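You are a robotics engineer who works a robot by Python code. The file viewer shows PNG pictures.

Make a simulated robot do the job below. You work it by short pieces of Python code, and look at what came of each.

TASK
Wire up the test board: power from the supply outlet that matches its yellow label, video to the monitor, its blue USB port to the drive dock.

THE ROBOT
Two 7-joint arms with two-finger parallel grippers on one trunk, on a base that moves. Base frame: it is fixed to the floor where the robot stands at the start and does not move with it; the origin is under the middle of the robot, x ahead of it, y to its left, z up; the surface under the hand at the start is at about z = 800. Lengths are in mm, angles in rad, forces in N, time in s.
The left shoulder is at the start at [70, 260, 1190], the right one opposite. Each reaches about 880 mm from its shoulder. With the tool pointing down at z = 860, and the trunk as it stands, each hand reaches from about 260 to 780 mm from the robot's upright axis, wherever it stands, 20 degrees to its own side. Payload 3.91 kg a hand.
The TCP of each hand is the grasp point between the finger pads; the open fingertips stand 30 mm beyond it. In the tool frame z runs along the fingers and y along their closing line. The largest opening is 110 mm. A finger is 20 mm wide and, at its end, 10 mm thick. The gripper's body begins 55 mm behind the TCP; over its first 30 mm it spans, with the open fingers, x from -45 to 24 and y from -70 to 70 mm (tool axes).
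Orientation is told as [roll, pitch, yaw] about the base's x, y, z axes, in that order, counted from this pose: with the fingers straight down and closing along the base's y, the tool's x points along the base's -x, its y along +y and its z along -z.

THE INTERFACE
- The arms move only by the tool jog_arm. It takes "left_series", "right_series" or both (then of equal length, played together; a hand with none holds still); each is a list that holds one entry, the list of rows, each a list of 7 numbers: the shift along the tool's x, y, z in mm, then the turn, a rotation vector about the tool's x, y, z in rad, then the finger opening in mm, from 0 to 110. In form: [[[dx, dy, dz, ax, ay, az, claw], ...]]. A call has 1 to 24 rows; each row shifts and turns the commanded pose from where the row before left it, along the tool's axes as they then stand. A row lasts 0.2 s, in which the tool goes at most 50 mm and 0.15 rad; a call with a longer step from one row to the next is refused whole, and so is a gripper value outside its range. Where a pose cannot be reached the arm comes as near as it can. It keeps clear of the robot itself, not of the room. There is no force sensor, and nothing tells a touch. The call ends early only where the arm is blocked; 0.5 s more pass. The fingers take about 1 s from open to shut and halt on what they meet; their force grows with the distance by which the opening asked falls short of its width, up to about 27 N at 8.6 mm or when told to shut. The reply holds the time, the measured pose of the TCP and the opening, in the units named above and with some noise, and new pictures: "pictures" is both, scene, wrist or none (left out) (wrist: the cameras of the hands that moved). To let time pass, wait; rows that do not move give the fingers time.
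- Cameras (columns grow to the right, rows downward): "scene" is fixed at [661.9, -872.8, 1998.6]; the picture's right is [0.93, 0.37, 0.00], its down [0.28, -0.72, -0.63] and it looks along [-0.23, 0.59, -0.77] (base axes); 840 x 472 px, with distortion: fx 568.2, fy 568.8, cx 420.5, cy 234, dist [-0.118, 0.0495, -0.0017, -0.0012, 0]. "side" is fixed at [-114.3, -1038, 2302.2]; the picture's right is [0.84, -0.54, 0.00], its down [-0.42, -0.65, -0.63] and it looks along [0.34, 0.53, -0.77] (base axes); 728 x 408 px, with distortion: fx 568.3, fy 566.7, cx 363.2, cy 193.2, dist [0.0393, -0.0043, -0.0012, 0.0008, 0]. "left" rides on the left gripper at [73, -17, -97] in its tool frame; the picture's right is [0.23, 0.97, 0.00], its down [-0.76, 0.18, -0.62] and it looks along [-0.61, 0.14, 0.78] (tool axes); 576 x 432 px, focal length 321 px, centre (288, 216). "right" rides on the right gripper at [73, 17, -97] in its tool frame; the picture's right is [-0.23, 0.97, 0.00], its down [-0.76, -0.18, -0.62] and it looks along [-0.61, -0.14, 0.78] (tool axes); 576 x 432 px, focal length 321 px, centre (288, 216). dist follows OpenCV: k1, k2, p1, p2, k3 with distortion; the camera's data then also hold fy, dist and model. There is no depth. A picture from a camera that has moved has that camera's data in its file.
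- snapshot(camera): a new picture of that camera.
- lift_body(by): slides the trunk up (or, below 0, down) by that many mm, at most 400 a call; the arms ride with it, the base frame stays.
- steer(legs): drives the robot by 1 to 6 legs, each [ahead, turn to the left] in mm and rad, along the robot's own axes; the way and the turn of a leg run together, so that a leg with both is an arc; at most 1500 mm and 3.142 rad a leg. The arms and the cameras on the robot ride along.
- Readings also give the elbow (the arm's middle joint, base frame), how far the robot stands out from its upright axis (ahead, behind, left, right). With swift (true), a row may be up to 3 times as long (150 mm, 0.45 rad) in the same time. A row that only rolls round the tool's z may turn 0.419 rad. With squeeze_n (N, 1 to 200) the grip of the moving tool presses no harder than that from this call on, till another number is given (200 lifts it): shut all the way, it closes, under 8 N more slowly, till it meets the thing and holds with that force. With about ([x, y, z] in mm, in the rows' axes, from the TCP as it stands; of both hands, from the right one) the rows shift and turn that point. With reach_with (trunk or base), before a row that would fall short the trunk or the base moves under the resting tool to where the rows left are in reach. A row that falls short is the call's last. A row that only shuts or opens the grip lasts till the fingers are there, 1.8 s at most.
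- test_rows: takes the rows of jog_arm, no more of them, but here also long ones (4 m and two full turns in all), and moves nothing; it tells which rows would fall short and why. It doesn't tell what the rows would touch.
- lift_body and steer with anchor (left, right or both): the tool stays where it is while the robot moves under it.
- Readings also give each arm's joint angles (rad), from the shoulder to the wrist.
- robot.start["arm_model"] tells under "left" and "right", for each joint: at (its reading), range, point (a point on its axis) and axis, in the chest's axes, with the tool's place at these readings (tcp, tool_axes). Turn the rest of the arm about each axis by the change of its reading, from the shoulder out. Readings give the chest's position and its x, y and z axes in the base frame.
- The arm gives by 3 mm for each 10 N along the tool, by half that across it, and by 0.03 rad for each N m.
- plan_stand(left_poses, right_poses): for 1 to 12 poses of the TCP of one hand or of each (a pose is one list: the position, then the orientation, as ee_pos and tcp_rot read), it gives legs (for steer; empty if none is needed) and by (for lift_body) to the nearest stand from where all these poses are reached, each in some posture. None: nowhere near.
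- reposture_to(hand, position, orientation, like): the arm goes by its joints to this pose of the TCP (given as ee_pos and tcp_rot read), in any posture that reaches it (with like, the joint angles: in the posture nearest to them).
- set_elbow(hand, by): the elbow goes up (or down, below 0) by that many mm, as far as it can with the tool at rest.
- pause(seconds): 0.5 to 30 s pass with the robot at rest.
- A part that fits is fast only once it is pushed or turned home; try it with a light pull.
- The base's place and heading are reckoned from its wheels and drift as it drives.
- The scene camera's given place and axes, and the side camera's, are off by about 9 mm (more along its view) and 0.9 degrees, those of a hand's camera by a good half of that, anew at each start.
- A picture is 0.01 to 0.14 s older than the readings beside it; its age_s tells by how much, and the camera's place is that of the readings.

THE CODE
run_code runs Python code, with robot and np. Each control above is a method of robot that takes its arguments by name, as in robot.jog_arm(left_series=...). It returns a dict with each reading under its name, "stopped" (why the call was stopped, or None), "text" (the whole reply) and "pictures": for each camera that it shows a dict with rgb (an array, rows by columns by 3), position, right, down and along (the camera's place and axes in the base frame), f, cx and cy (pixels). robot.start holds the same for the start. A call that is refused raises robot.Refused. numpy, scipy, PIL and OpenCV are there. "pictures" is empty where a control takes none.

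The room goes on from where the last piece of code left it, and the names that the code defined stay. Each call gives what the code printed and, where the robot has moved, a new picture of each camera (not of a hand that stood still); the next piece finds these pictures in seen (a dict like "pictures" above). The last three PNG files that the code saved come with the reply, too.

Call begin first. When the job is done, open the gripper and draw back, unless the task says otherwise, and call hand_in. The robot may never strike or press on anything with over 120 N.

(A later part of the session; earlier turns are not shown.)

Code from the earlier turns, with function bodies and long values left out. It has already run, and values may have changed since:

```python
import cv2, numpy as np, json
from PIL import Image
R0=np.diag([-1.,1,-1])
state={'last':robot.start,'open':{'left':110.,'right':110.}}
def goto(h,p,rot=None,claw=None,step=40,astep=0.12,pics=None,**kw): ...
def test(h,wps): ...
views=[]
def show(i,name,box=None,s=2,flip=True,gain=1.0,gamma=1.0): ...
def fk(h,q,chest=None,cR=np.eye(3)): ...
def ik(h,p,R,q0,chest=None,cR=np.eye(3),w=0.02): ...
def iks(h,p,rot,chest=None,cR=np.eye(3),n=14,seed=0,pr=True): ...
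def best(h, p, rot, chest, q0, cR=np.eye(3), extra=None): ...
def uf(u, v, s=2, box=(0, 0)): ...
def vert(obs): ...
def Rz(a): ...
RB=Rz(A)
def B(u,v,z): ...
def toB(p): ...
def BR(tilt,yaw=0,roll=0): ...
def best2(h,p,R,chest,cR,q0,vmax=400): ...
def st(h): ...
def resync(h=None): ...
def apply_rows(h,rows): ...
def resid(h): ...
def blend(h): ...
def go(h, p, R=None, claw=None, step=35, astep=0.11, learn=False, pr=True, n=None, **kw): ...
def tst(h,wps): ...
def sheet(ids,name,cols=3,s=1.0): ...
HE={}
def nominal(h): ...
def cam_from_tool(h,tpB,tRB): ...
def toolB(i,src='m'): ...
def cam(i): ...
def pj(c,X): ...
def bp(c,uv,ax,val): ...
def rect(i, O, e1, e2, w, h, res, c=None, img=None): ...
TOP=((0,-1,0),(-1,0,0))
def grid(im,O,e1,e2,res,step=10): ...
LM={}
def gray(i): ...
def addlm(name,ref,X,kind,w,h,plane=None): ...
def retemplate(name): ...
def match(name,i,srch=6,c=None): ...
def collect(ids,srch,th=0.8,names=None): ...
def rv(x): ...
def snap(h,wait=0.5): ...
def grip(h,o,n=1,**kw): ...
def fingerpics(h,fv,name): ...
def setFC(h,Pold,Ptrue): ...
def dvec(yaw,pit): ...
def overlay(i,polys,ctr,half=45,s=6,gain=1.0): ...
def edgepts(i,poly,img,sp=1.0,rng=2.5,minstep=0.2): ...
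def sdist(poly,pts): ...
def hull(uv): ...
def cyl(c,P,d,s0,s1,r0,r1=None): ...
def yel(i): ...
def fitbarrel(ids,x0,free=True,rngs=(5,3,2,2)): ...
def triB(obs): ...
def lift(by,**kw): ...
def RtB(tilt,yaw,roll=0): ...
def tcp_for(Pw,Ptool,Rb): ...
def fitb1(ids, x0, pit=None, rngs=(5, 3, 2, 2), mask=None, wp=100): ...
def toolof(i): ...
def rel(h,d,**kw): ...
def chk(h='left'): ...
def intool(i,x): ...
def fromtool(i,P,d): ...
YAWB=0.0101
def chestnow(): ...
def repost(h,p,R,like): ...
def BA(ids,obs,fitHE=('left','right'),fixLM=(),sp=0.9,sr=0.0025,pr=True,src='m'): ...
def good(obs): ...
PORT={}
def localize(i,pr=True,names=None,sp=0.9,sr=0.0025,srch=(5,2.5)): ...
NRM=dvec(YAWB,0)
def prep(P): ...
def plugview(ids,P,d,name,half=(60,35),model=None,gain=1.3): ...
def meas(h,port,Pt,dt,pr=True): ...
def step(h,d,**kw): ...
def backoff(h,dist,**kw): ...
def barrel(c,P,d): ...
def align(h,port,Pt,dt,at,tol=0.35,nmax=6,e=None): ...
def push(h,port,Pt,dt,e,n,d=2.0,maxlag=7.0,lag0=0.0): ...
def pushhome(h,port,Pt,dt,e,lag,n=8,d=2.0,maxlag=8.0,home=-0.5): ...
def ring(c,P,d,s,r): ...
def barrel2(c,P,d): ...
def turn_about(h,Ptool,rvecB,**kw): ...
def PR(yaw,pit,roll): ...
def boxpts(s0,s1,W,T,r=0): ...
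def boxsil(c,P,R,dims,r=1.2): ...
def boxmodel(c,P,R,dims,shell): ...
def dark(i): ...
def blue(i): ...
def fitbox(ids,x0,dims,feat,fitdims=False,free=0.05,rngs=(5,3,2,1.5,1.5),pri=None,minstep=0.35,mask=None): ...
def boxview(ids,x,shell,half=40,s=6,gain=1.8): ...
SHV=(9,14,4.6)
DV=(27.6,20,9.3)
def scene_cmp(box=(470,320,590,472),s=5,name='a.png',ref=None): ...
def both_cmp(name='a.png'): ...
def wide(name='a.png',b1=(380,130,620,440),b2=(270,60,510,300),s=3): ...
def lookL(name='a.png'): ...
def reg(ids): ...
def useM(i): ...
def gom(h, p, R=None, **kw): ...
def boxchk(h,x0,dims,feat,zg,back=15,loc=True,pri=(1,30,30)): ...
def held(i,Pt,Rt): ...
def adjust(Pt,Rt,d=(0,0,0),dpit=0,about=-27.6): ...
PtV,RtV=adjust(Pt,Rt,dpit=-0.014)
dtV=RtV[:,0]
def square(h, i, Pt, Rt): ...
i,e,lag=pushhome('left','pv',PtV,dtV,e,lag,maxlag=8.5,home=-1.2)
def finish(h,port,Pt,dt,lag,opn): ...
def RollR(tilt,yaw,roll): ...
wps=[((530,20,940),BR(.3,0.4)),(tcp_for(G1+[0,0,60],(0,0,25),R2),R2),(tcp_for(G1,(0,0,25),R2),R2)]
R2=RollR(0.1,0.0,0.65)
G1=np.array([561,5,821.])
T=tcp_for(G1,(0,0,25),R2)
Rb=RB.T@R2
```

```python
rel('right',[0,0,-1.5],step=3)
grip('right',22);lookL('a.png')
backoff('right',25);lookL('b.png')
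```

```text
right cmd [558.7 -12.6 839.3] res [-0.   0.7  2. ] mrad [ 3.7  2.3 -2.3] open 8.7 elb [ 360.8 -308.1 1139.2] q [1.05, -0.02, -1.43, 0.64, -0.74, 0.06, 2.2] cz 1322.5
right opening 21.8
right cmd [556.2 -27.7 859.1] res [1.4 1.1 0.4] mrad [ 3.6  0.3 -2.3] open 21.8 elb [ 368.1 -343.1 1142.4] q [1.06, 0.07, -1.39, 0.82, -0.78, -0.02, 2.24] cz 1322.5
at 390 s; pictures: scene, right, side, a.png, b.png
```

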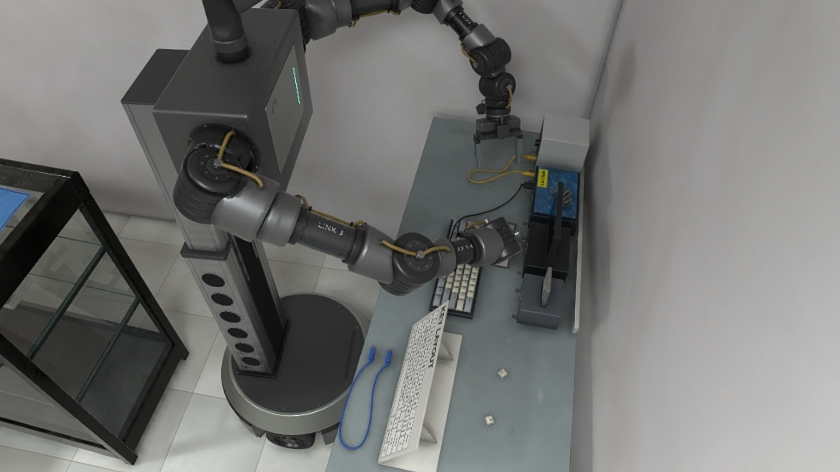

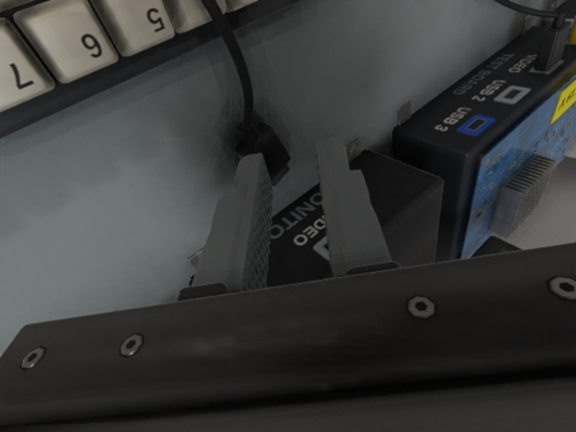

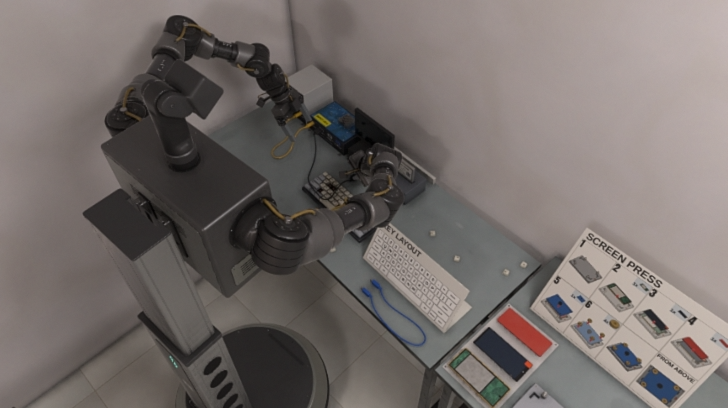

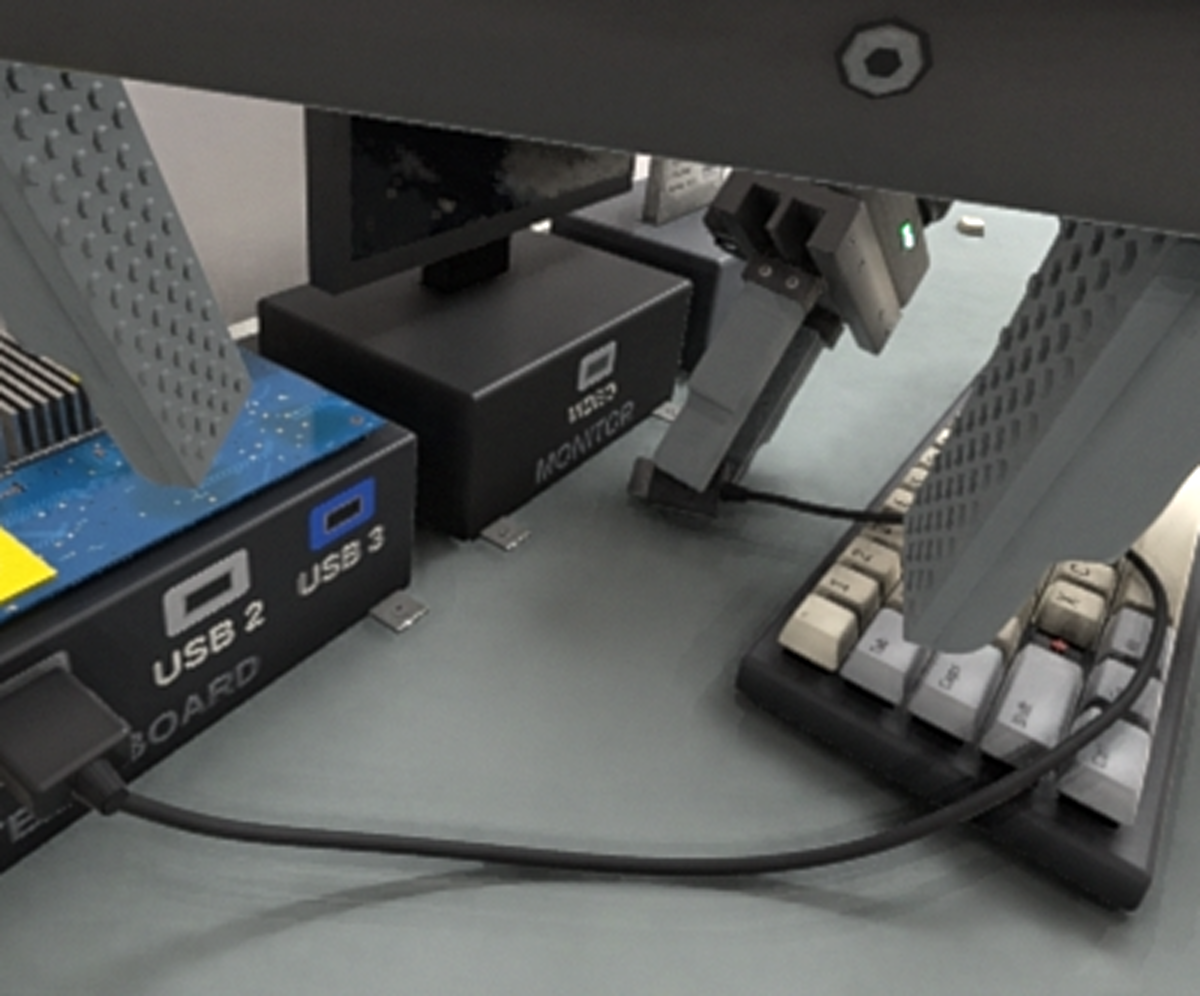

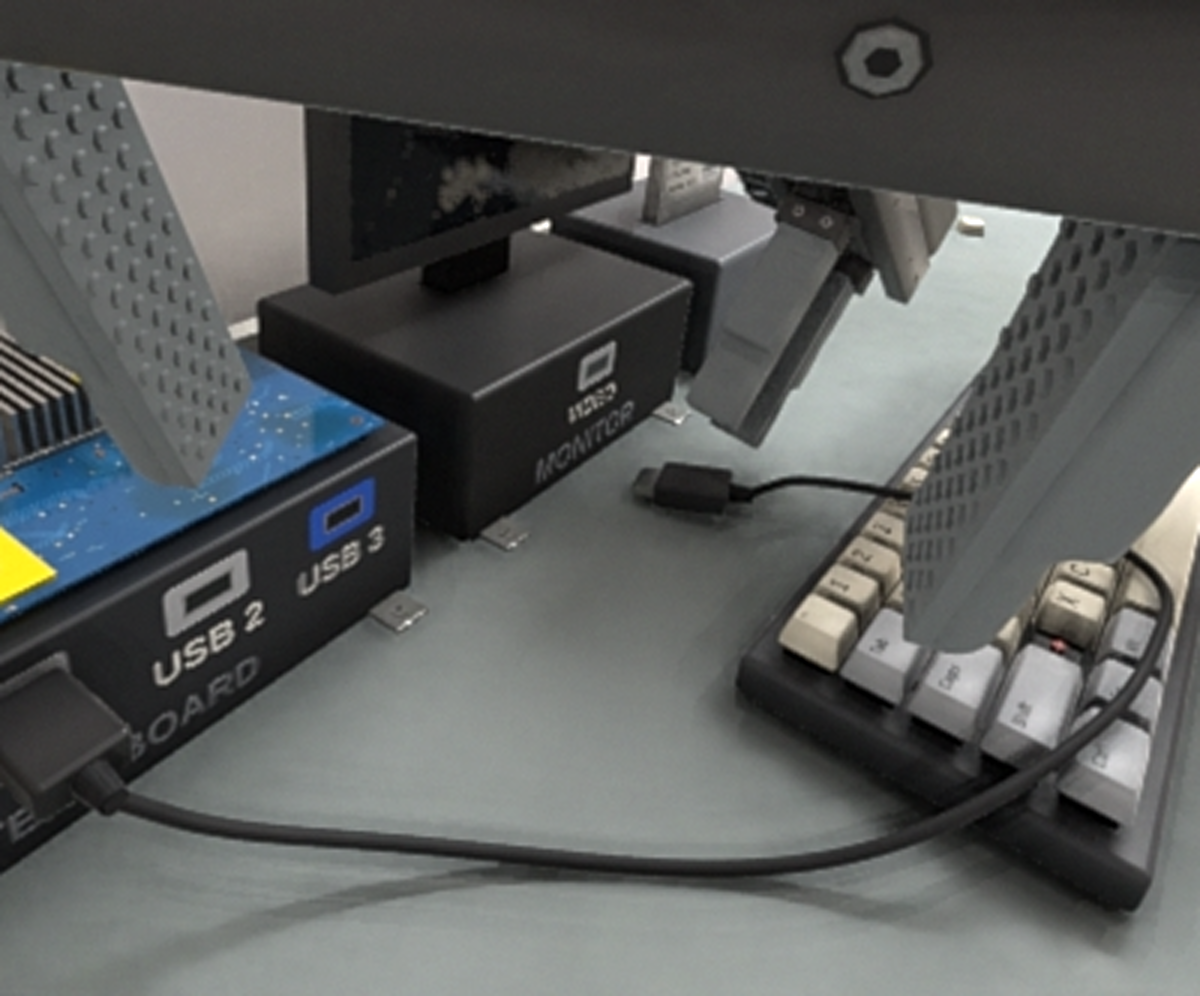

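```python
iL1=len(views)-1
go('right',(535,-25,905),BR(0.25,0.1),claw=100,step=15,astep=0.08)
iR1=snap('right');localize(iR1)
c0,cR=chestnow()
for h in ('left','right'):
  for cz in (1250,1320):
    for p,R in [((560,3,832),BR(.25,0.1)),((590,3,872),BR(.28,0)),((600,3,872),BR(.28,0))]:
        q,e,mg,j,el=best2(h,B(*p),R,np.r_[c0[:2],cz],cR,np.array(state['last'][h+'_joint angles']))
        print(h,cz,p,'e%.1f m%.2f j%d'%(e,mg,j),np.round(q,2).tolist())
O=(565,5,809);Image.fromarray(np.hstack([grid(rect(i,O,*TOP,90,90,0.15),O,*TOP,0.15) for i in (iL1,iR1)])).save('a.png')
```

```text
right cmd [535. -25. 905.] res [-0.1  1.4  0.8] mrad [-0.1  1.   2. ] open 100.0 elb [ 367.2 -237.6 1214.1] q [1.26, -0.21, -1.59, 0.74, -1.22, -0.44, 2.48] cz 1324.4
 loc 152 right ['tU3', 'pm', 'tMV', 'tM1', 'tM2', 'tD2'] maxerr 0.06 d [-0.4 -0.1 -0.3] [ 0.3  0.2 -2.9]
left 1250 (560, 3, 832) e0.0 m0.41 j5 [1.41, 0.03, -1.91, 1.04, -1.06, -0.18, 2.58]
left 1250 (590, 3, 872) e0.0 m0.42 j2 [1.5, 0.01, -1.96, 1.0, -1.02, -0.08, 2.48]
left 1250 (600, 3, 872) e0.0 m0.40 j2 [1.47, -0.01, -1.92, 0.91, -1.04, -0.07, 2.41]
left 1320 (560, 3, 832) e0.0 m0.41 j5 [1.13, 0.01, -1.52, 0.76, -1.06, -0.48, 2.16]
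left 1320 (590, 3, 872) e0.0 m0.39 j2 [1.25, -0.01, -1.65, 0.74, -1.04, -0.31, 2.14]
left 1320 (600, 3, 872) e0.0 m0.36 j2 [1.18, -0.04, -1.39, 0.6, -1.06, -0.48, 1.9]
right 1250 (560, 3, 832) e0.0 m0.09 j2 [1.04, -0.31, -0.76, 0.51, -0.92, -1.13, 1.64]
right 1250 (590, 3, 872) e0.0 m0.07 j2 [1.07, -0.33, -0.61, 0.51, -0.75, -1.28, 1.49]
right 1250 (600, 3, 872) e0.0 m0.06 j2 [1.05, -0.34, -0.56, 0.51, -0.57, -1.31, 1.3]
right 1320 (560, 3, 832) e0.0 m0.03 j2 [0.88, -0.37, -0.62, 0.43, -0.25, -1.13, 0.95]
right 1320 (590, 3, 872) e0.0 m0.00 j2 [0.98, -0.4, -0.57, 0.35, -0.17, -1.15, 0.95]
right 1320 (600, 3, 872) e2.5 m0.00 j2 [1.0, -0.4, -0.57, 0.3, -0.19, -1.11, 0.96]
at 394 s; pictures: scene, right, side, a.png
```

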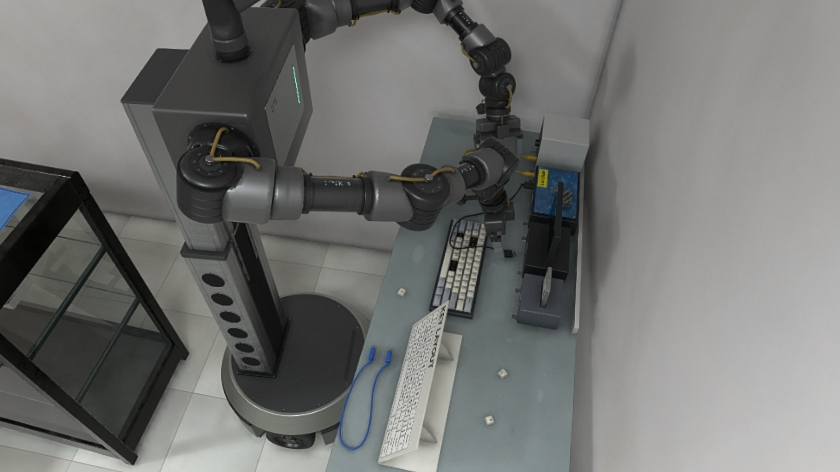

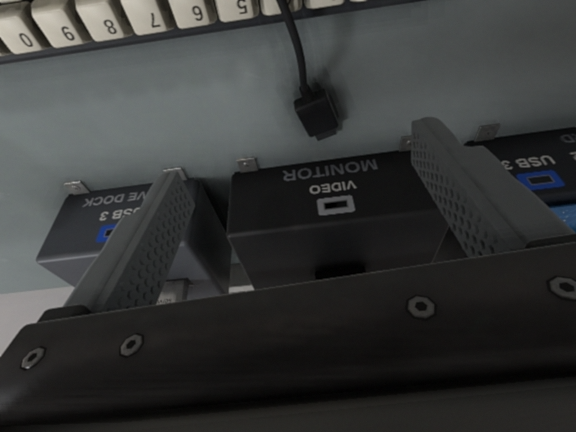

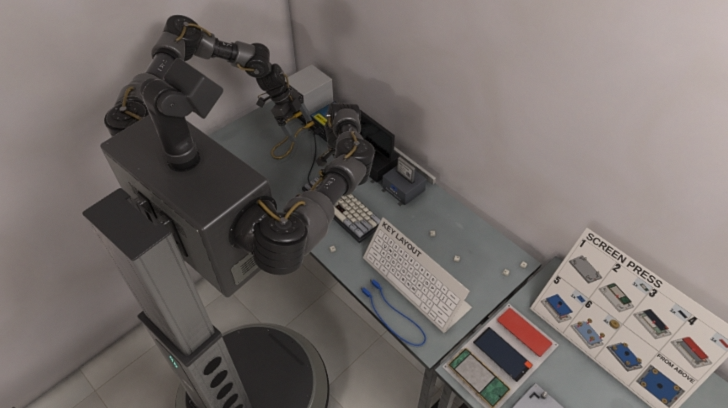

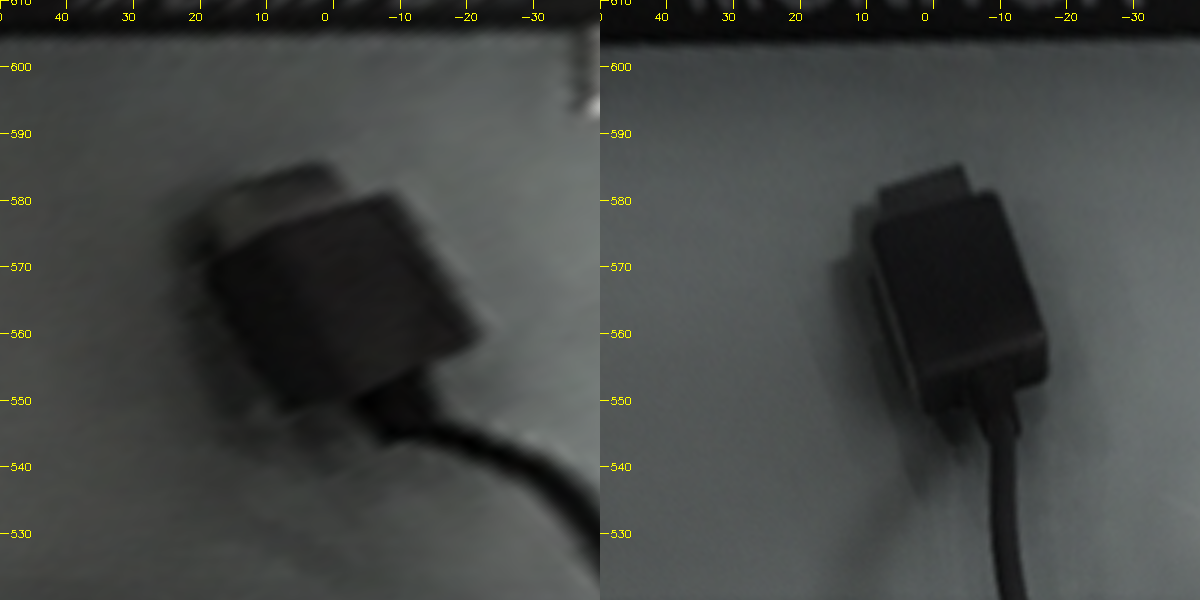

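```python
wps=[((540,-110,930),BR(.35,0.8)),((545,-165,905),BR(.55,1.4))]
if tst('right',wps):
    for p,R in wps: go('right',p,R,claw=100,learn=True)
lift(-40,anchor='both')
wps=[((530,100,930),BR(.3,-0.3)),((540,5,890),BR(.25,0.28))]
if tst('left',wps):
    for p,R in wps: go('left',p,R,claw=100,learn=True)
iL2=snap('left');localize(iL2);iR2=snap('right');localize(iR2)
vs=[iL1,iR1,iL2,iR2]
def dark2(i): return dark(i)*1.8
with np.printoptions(precision=3):
    x1,e,n=fitbox(vs,[579,0,804.7,0.3,-0.15,0],DV,dark2,False,0.15,rngs=(5,4,3,2,1.5,1.5));print(x1[:9],e,n)
Image.fromarray(boxview(vs,x1,SHV,36,6,2.3)).save('a.png')
```

```text
test: every row is in reach
right cmd [ 540. -110.  930.] res [ 2.1 -1.3  0.1] mrad [ 0.1 -2.7  0.3] open 100.0 elb [ 401.9 -396.1 1225.4] q [1.31, 0.22, -1.63, 1.34, -1.06, -0.36, 1.9] cz 1324.4
right cmd [ 545. -165.  905.] res [ 0.2  1.1 -1. ] mrad [ 2.9  4.7 -1.9] open 100.0 elb [ 388.  -476.6 1209.6] q [1.25, 0.43, -1.69, 1.33, -0.76, 0.02, 1.12] cz 1324.4
left B [498.2 201.3 960.1] rpy [0.0, -0.445, -1.154] open 99.6 elbowB [ 250.3  391.8 1303.4] q [1.68, 0.71, -2.12, 1.52, -0.69, 0.29, 1.19] chestz 1285.6 t 399.6
right B [ 544.2 -163.3  905.1] rpy [0.005, -0.552, 1.393] open 100.0 elbowB [ 391.8 -488.  1193.3] q [1.31, 0.46, -1.66, 1.41, -0.81, 0.01, 1.18] chestz 1285.6 t 399.6
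test: every row is in reach
left cmd [530. 100. 930.] res [0.7 0.7 1. ] mrad [-8.5  1.6  0.3] open 99.6 elb [ 317.9  291.1 1274.1] q [1.57, 0.41, -1.96, 1.5, -0.94, -0.16, 2.24] cz 1287.8
left cmd [540.   5. 890.] res [1.2 1.4 1. ] mrad [-3.5 -2.  -4. ] open 99.6 elb [ 347.3  168.8 1232.6] q [1.45, 0.06, -1.89, 1.18, -1.15, -0.23, 2.86] cz 1285.3
 loc 153 left ['pu3', 'tU3', 'pm', 'tMV', 'tM1', 'tM2'] maxerr 0.08 d [-0.9 -0.5 -0.5] [0.7 0.4 1.9]
 loc 154 right ['pd', 'tD', 'tD1', 'tD2'] maxerr 0.34 d [ 0.5 -0.6 -0.5] [-2.8 -1.5 -0.7]
[578.983   0.031 804.223   0.3    -0.165   0.     27.596  20.138   9.299] 0.09177974058590621 [67, 79, 127, 86]
at 404 s; pictures: scene, right, left, side, a.png
```

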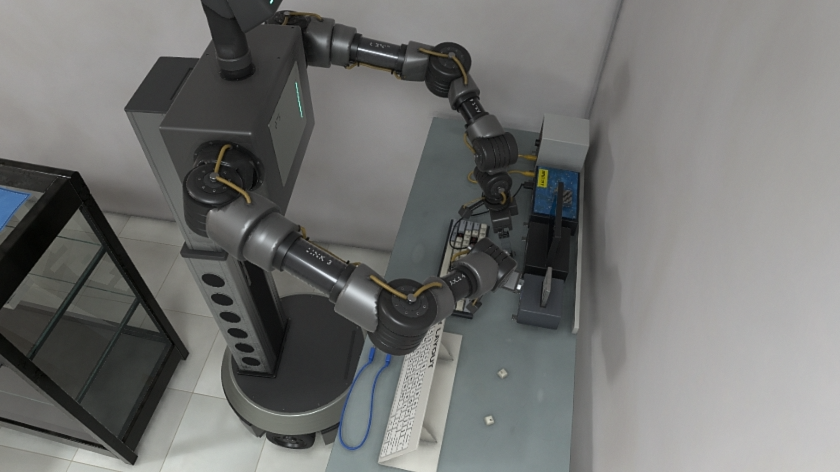

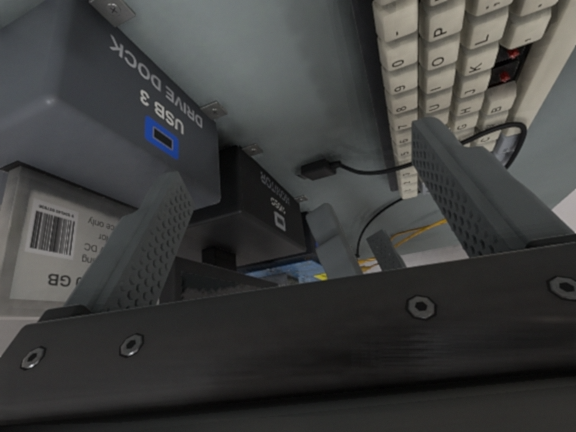

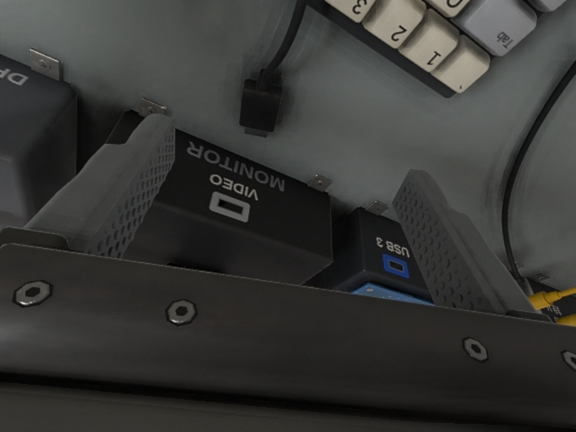

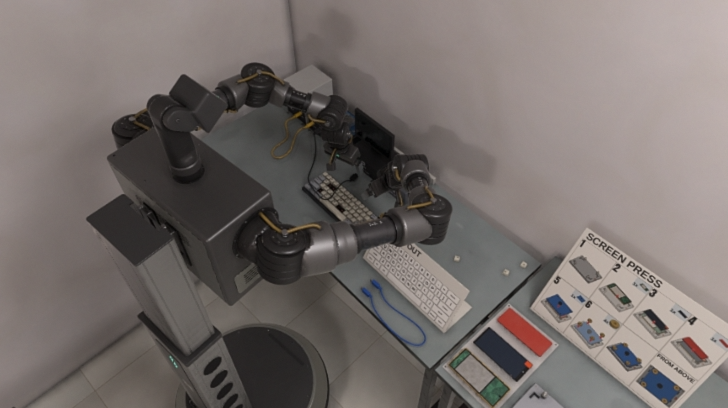

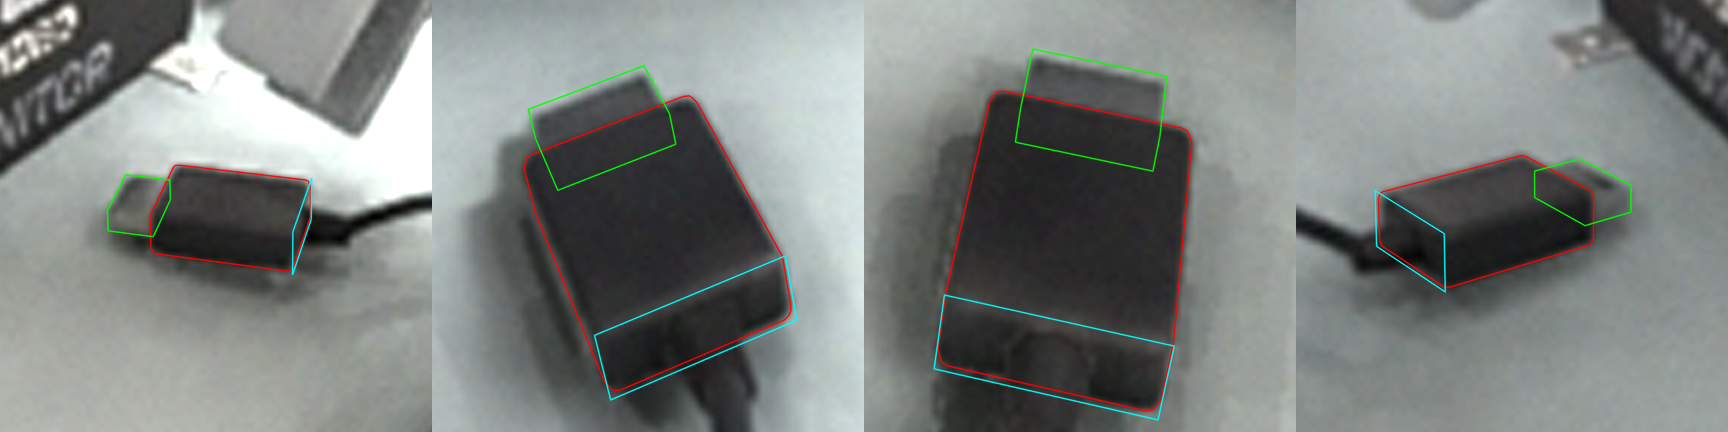

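```python
th=0.15;zg=25.2;RG=BR(th,x1[3])
TG=tcp_for(x1[:3]-15*PR(*x1[3:6])[:,0],(0,0,zg),RG);print(TG)
if tst('left',[(TG+[0,0,30],RG),(TG,RG)]):
    gom('left',TG+[0,0,35],RG,claw=36,step=15)
    gom('left',TG+[0,0,7],RG,step=8)
    i,x,d,d0=boxchk('left',x1,DV,dark2,zg)
    rel('left',(d0+d)/2+[0,0,0.5],step=4)
    i,x,d,d0=boxchk('left',x1,DV,dark2,zg)
    Image.fromarray(boxview([i],x1[:9],SHV,70,6,2.2)).save('a.png')
```

```text
[561.2  -5.4 831.6]
test: every row is in reach
left cmd [561.5  -8.  866.6] res [ 0.4  1.7 -2.9] mrad [-4.8 -4.6 -2.8] open 36.4 elb [ 348.4  116.6 1202.3] q [1.38, -0.07, -1.88, 0.79, -1.15, -0.07, 2.65] cz 1285.6
left cmd [561.5  -8.  838.6] res [ 1.7 -0.8 -1.8] mrad [-3.2 -3.1 -4.5] open 36.4 elb [ 341.6  100.4 1186.7] q [1.33, -0.11, -1.9, 0.69, -1.11, -0.06, 2.6] cz 1285.6
[580.081, 1.261, 803.043, 0.312, -0.155, 0.019] [127] need [-0.6   1.06 -6.96] by map [-1.74  0.01 -5.63] corner z 806.1
left cmd [560.3  -7.5 832.8] res [-0.2 -0.6 -1.6] mrad [-0.1 -3.2 -2.1] open 36.4 elb [ 342.6  102.9 1180.8] q [1.32, -0.11, -1.9, 0.69, -1.1, -0.06, 2.6] cz 1285.6
[579.537, 0.735, 803.592, 0.311, -0.149, 0.011] [123] need [ 1.38  0.66 -1.16] by map [ 0.81  0.12 -0.29] corner z 800.7
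at 409 s; pictures: scene, left, side, a.png
```

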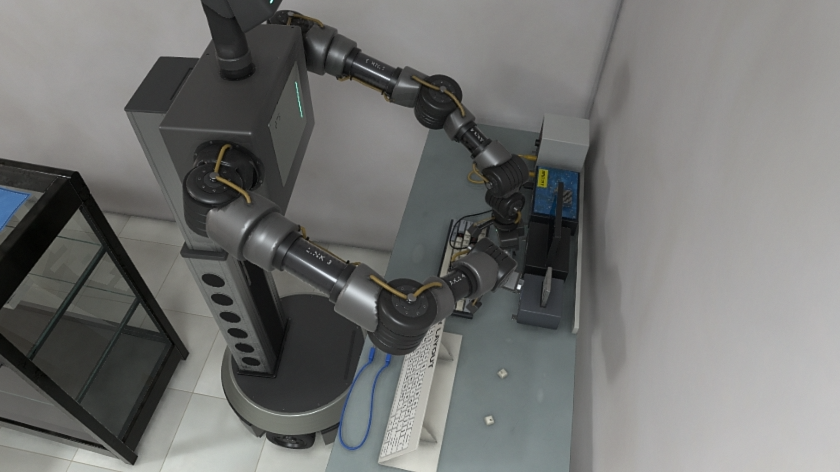

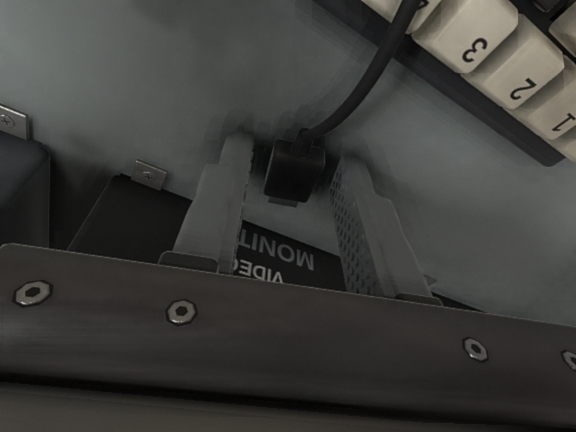

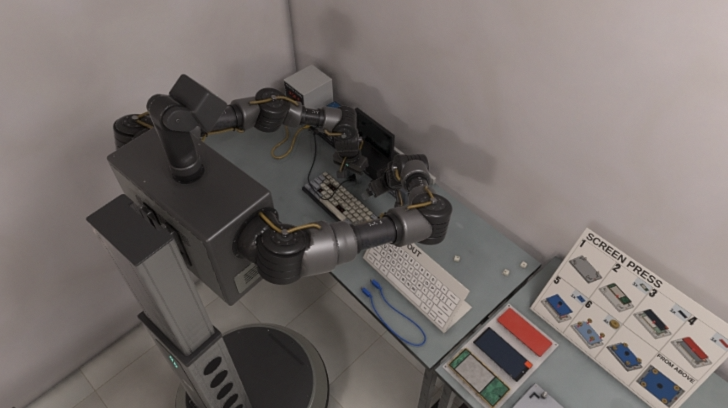

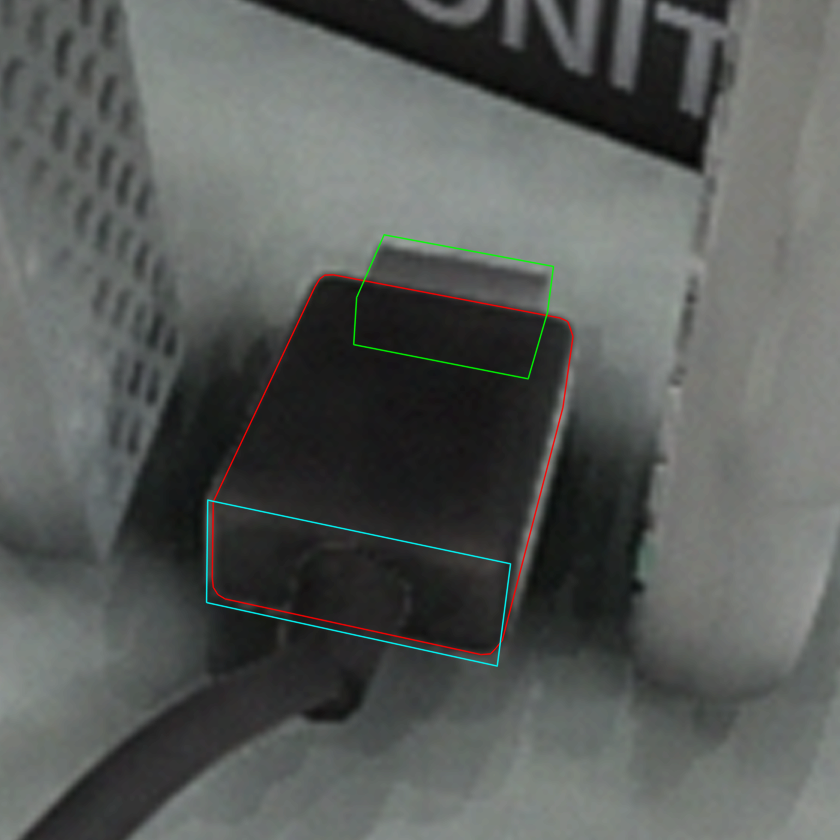

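```python
def inhand(i,x):
    tp,tR=toolof(i);P=tR.T@(x[:3]-tp);R=tR.T@PR(*x[3:6]);a=R[:,0].copy();a[1]=0;a/=np.linalg.norm(a)
    print('in tool',P,'tilt %.3f'%np.arcsin(a[2]),'yaw err %.3f'%R[1,0]);P[1]=0
    y=np.array([0,1.,0]);return P,np.c_[a,y,np.cross(a,y)]
Pt,Rt=inhand(i,x1)
grip('left',0)
rel('left',[-3,0,20],step=8)
RI=RB@Rz(YAWB)@Rt.T
gom('left',tcp_for(PORT['pm']-26*NRM,Pt,RI),RI,step=10,astep=0.06)
iL=snap('left');localize(iL);iR=snap('right');localize(iR)
x=np.r_[held(iL,Pt,Rt),DV];print(prep(x[:3]-PORT['pm']),x[3:6]*1000)
Image.fromarray(np.hstack([boxview([iL],x,SHV,60,7,2.2),boxview([iR],x,SHV,35,12,2.2)])).save('a.png')
```

```text
in tool [-15.   -0.1  30.3] tilt 0.319 yaw err 0.001
left opening 19.8
left cmd [557.3  -7.5 852.8] res [ 0.9 -2.1 -2. ] mrad [-1.7 -4.7 -0.4] open 19.8 elb [ 342.6  114.5 1196.2] q [1.35, -0.08, -1.87, 0.78, -1.14, -0.1, 2.64] cz 1285.6
left cmd [562.5  -0.5 868.7] res [-1.6 -1.  -1.9] mrad [ 2.9 -1.1  0.6] open 19.8 elb [ 344.7  167.5 1210.9] q [1.4, 0.07, -1.9, 1.11, -1.01, -0.28, 2.5] cz 1285.6
 loc 157 left ['pu3', 'tU2', 'tU3'] maxerr 0.09 d [ 1.1 -0.2  0.6] [ 0.4 -0.5 -1.4]
 loc 158 right ['pd', 'tD', 'tD1', 'tD2'] maxerr 0.39 d [ 0.5 -0.5 -0.6] [-2.8 -1.4 -0.6]
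[-26.4  -1.3  -1.3] [11.7  1.6  4.2]
at 413 s; pictures: scene, left, side, a.png
```

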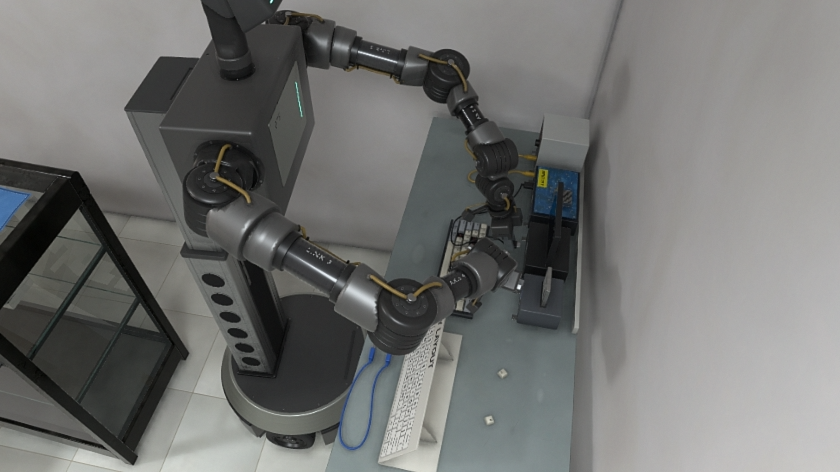

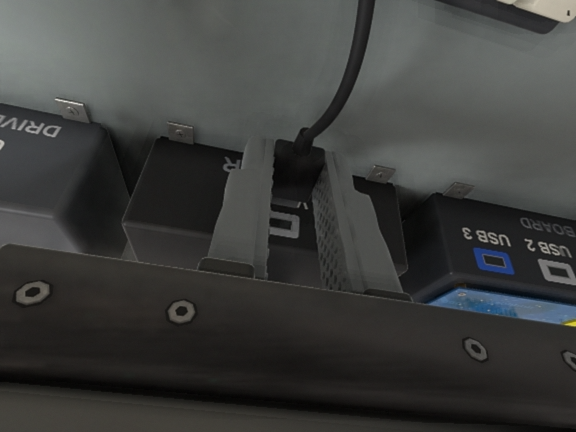

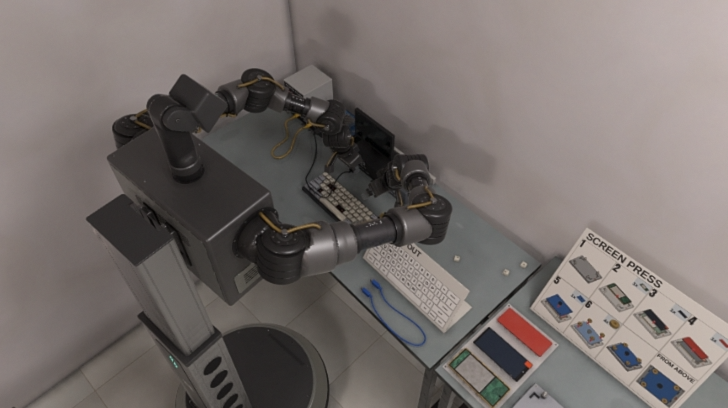

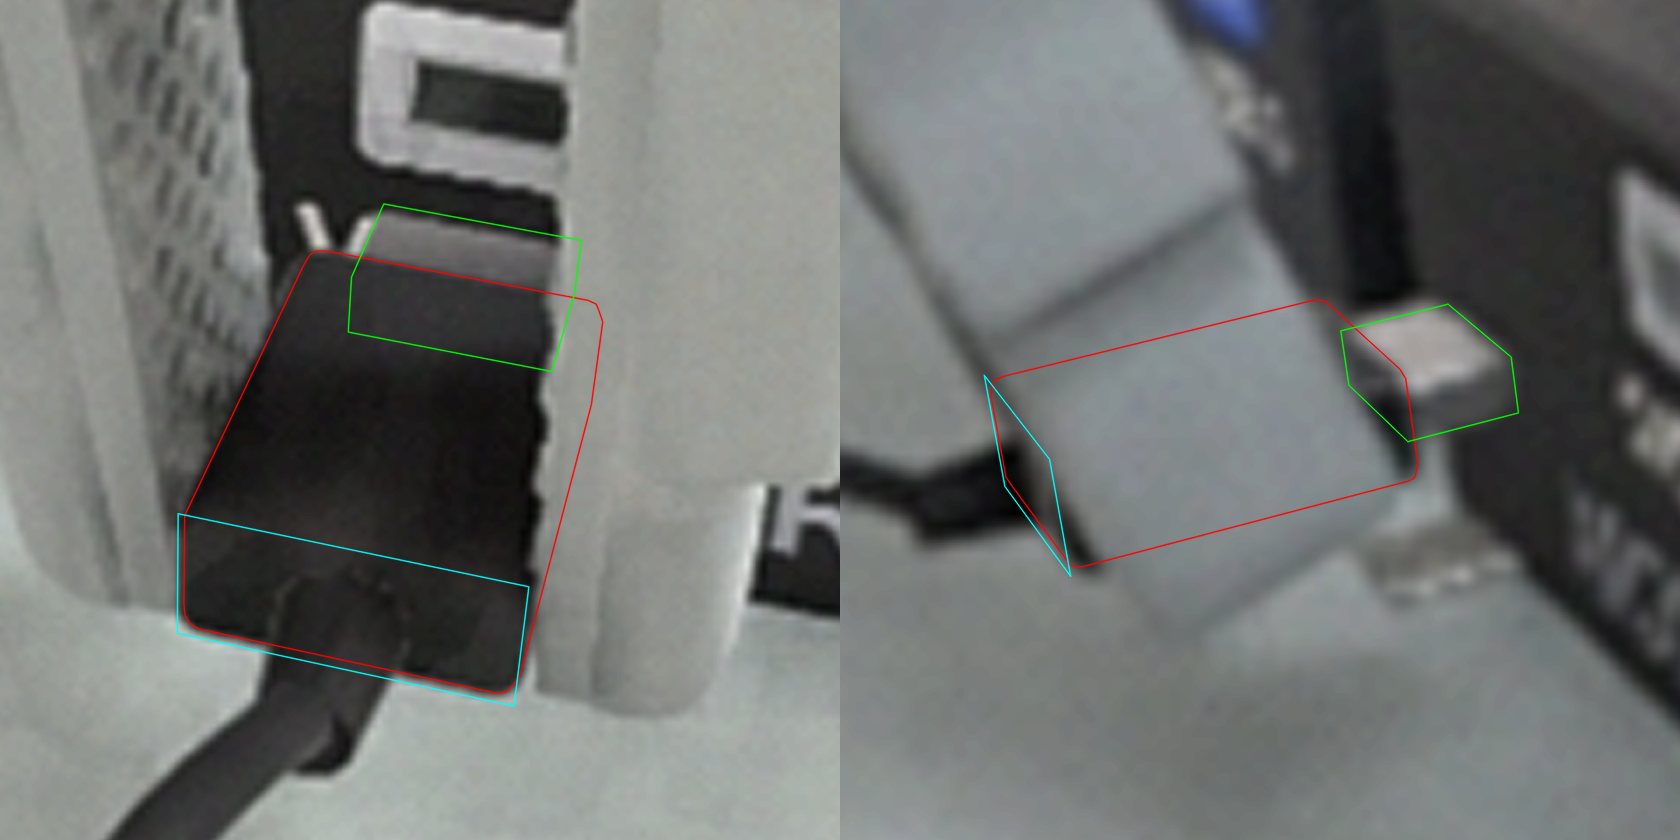

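```python
import inspect
st('left'); st('right')
print(Pt,Rt)
```

```text
left B [560.9  -1.9 866.7] rpy [0.004, -0.32, 0.006] open 19.8 elbowB [ 344.7  167.5 1210.9] q [1.4, 0.07, -1.9, 1.11, -1.01, -0.28, 2.5] chestz 1285.6 t 413.3
right B [ 544.2 -163.3  904.7] rpy [0.005, -0.552, 1.393] open 100.0 elbowB [ 391.7 -486.8 1191.7] q [1.31, 0.46, -1.66, 1.41, -0.81, 0.01, 1.18] chestz 1285.6 t 413.3
[-15.    0.   30.3] [[-0.9  0.  -0.3]
 [ 0.   1.   0. ]
 [ 0.3  0.  -0.9]]
at 413 s; pictures: none, as the robot has not moved
```

```python
h='left';dt=Rt[:,0]
e=align(h,'pm',Pt,dt,-16,tol=.8)
iL=snap('left');localize(iL);iR=snap('right');localize(iR)
show(iL,'a.png');show(iR,'b.png')
```

```text
shoulder-port [-26.48  -1.48  -1.42] yaw 0.002 pit 0.002 nLM 3 meas-cmd [-1.55 -1.47 -2.04]
  shoulder-port [-14.62   0.71  -0.48] yaw 0.003 pit 0.001 nLM 2 meas-cmd [ 0.88 -0.38 -1.65]
  shoulder-port [-16.7   -1.04   0.05] yaw 0.003 pit 0.002 nLM 2 meas-cmd [-0.9  -1.76 -1.59]
  shoulder-port [-15.84  -0.24   0.34] yaw 0.003 pit 0.002 nLM 2 meas-cmd [-0.75 -1.08 -1.05]
 loc 163 left ['pu3', 'tU3'] maxerr 0.04 d [ 0.9 -1.  -0.4] [-0.4  0.2 -1.2]
 loc 164 right ['pd', 'tD', 'tD1', 'tD2'] maxerr 0.36 d [ 0.5 -0.5 -0.6] [-2.7 -1.5 -0.7]
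at 418 s; pictures: scene, left, side, a.png, b.png
```

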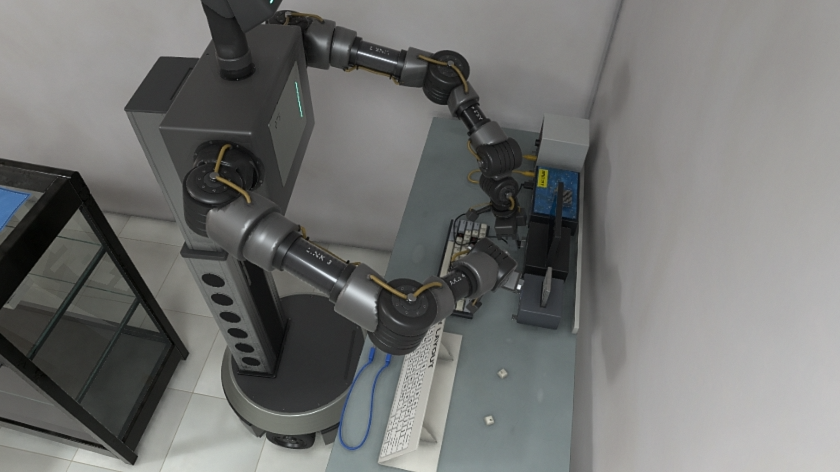

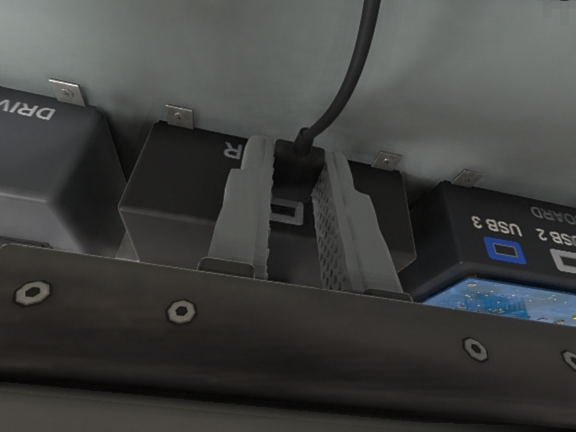

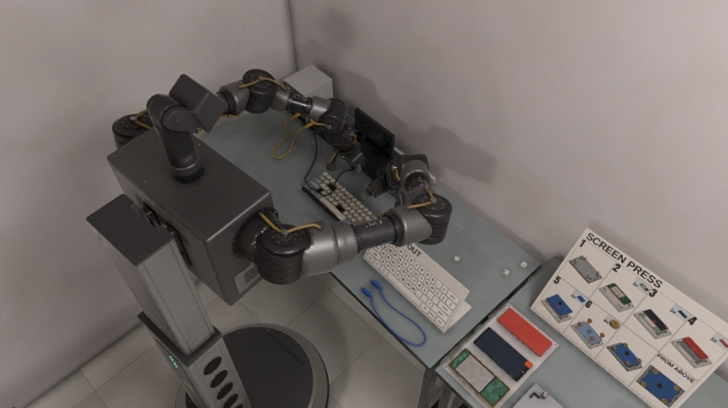

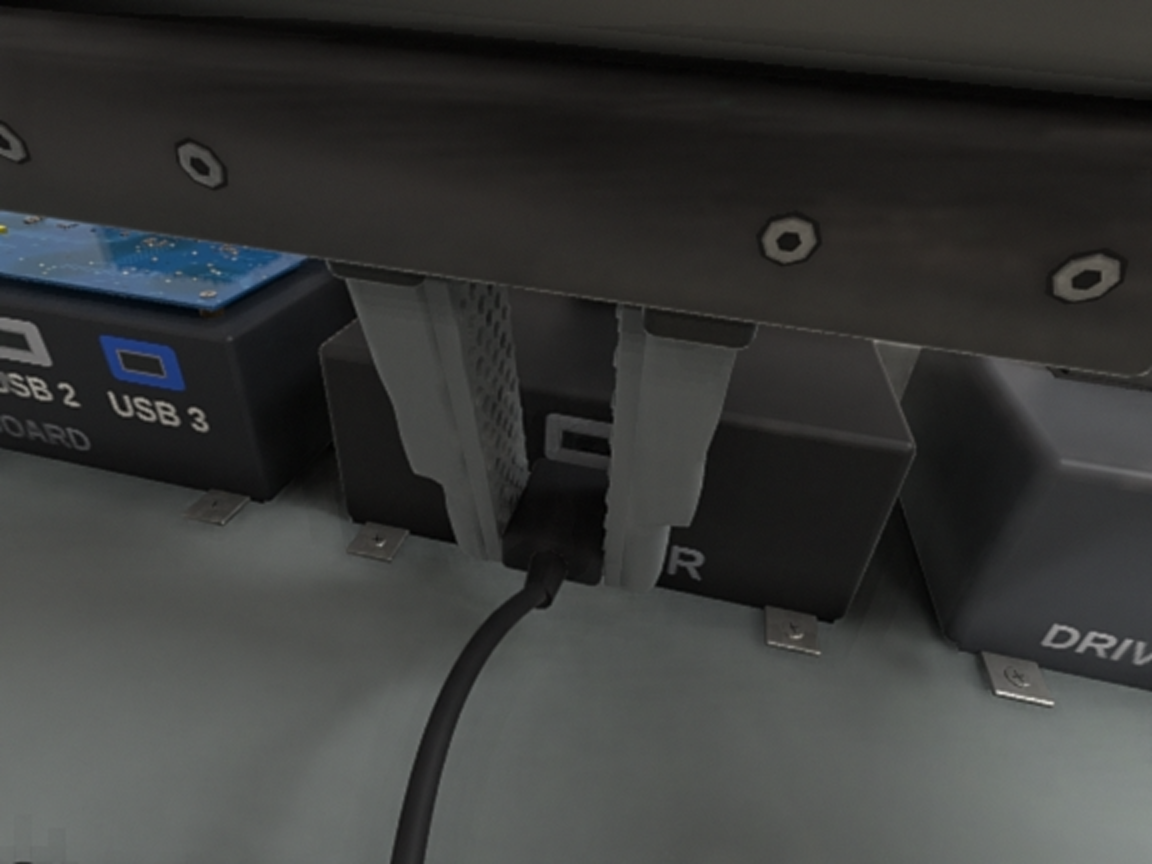

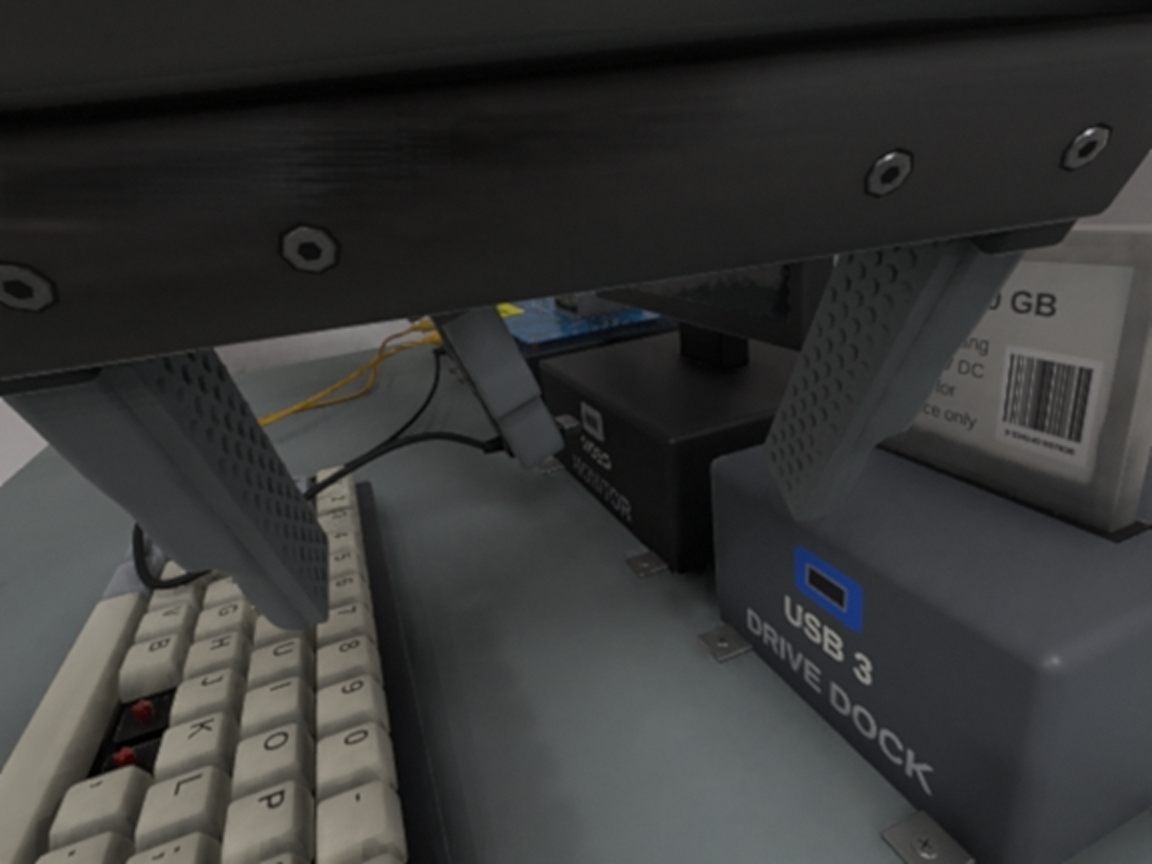

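```python
print({k:(v['X'].round(1).tolist(),v['w'],v['h'],v['ref']) for k,v in LM.items()})
def portpoly(c,port,w,hh):
    P=PORT[port];R=Rz(YAWB)
    return pj(c,np.array([P+R@np.array([0,a*w/2,b*hh/2]) for a,b in [(-1,-1),(1,-1),(1,1),(-1,1)]]))
def chk(ids,port,x,dims,shell,half=40,s=7,gain=2.0,name='a.png'):
    ims=[]
    for i in ids:
        polys=boxmodel(cam(i),x[:3],PR(*x[3:6]),dims,shell)+[(portpoly(cam(i),port,shell[1]+1,shell[2]+1),(255,255,0))]
        ims.append(overlay(i,polys,pj(cam(i),PORT[port]-[8,0,0]),half,s,gain))
        ims.append(overlay(i,[],pj(cam(i),PORT[port]-[8,0,0]),half,s,gain))
    im=np.vstack([np.hstack(ims[2*k:2*k+2]) for k in range(len(ids))])
    Image.fromarray(im).save(name)
chk([iL,iR],'pm',held(iL,Pt,Rt),DV,SHV)
```

```text
{'p12': ([607.8, 407.0, 844.1], 20, 20, 11), 'p19': ([608.4, 347.0, 844.0], 20, 20, 11), 'pw': ([609.1, 274.8, 844.3], 20, 20, 11), 'pv': ([609.5, 226.7, 844.2], 29, 19, 11), 'pu2': ([610.0, 178.6, 844.6], 29, 19, 11), 'pu3': ([610.4, 133.8, 844.5], 29, 19, 11), 't12': ([607.9, 406.5, 827.2], 28, 14, 11), 't19': ([608.5, 346.5, 827.5], 28, 14, 11), 'tPO': ([609.2, 274.8, 827.4], 34, 12, 11), 'tVI': ([609.6, 226.7, 827.2], 34, 13, 11), 'tU2': ([610.0, 178.5, 827.2], 34, 13, 11), 'tU3': ([610.5, 133.8, 827.0], 34, 13, 11), 'tTE': ([609.7, 227.2, 810.8], 30, 12, 11), 'tBO': ([610.0, 186.3, 810.8], 40, 12, 11), 'lL': ([630.7, 269.1, 864.5], 36, 34, 13), 'lR': ([630.8, 224.1, 864.6], 38, 34, 13), 'c3': ([663.2, 222.5, 863.3], 28, 26, 13), 'c4': ([674.4, 251.8, 863.1], 24, 24, 13), 'c5': ([707.7, 217.6, 863.5], 26, 26, 13), 'pm': ([611.9, 2.6, 844.8], 29, 19, 34), 'tMV': ([612.0, 2.7, 828.5], 36, 13, 34), 'tM1': ([611.8, 21.8, 811.3], 34, 14, 34), 'tM2': ([612.2, -15.6, 811.0], 38, 14, 34), 'pd': ([613.4, -153.7,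 845.0], 29, 19, 32), 'tD': ([613.8, -153.2, 827.9], 37, 13, 32), 'tD1': ([613.8, -134.1, 812.0], 36, 13, 32), 'tD2': ([614.1, -170.6, 811.9], 40, 13, 32), 't12a': ([607.8, 413.5, 827.2], 16, 13, 7)}
at 418 s; pictures: a.png
```

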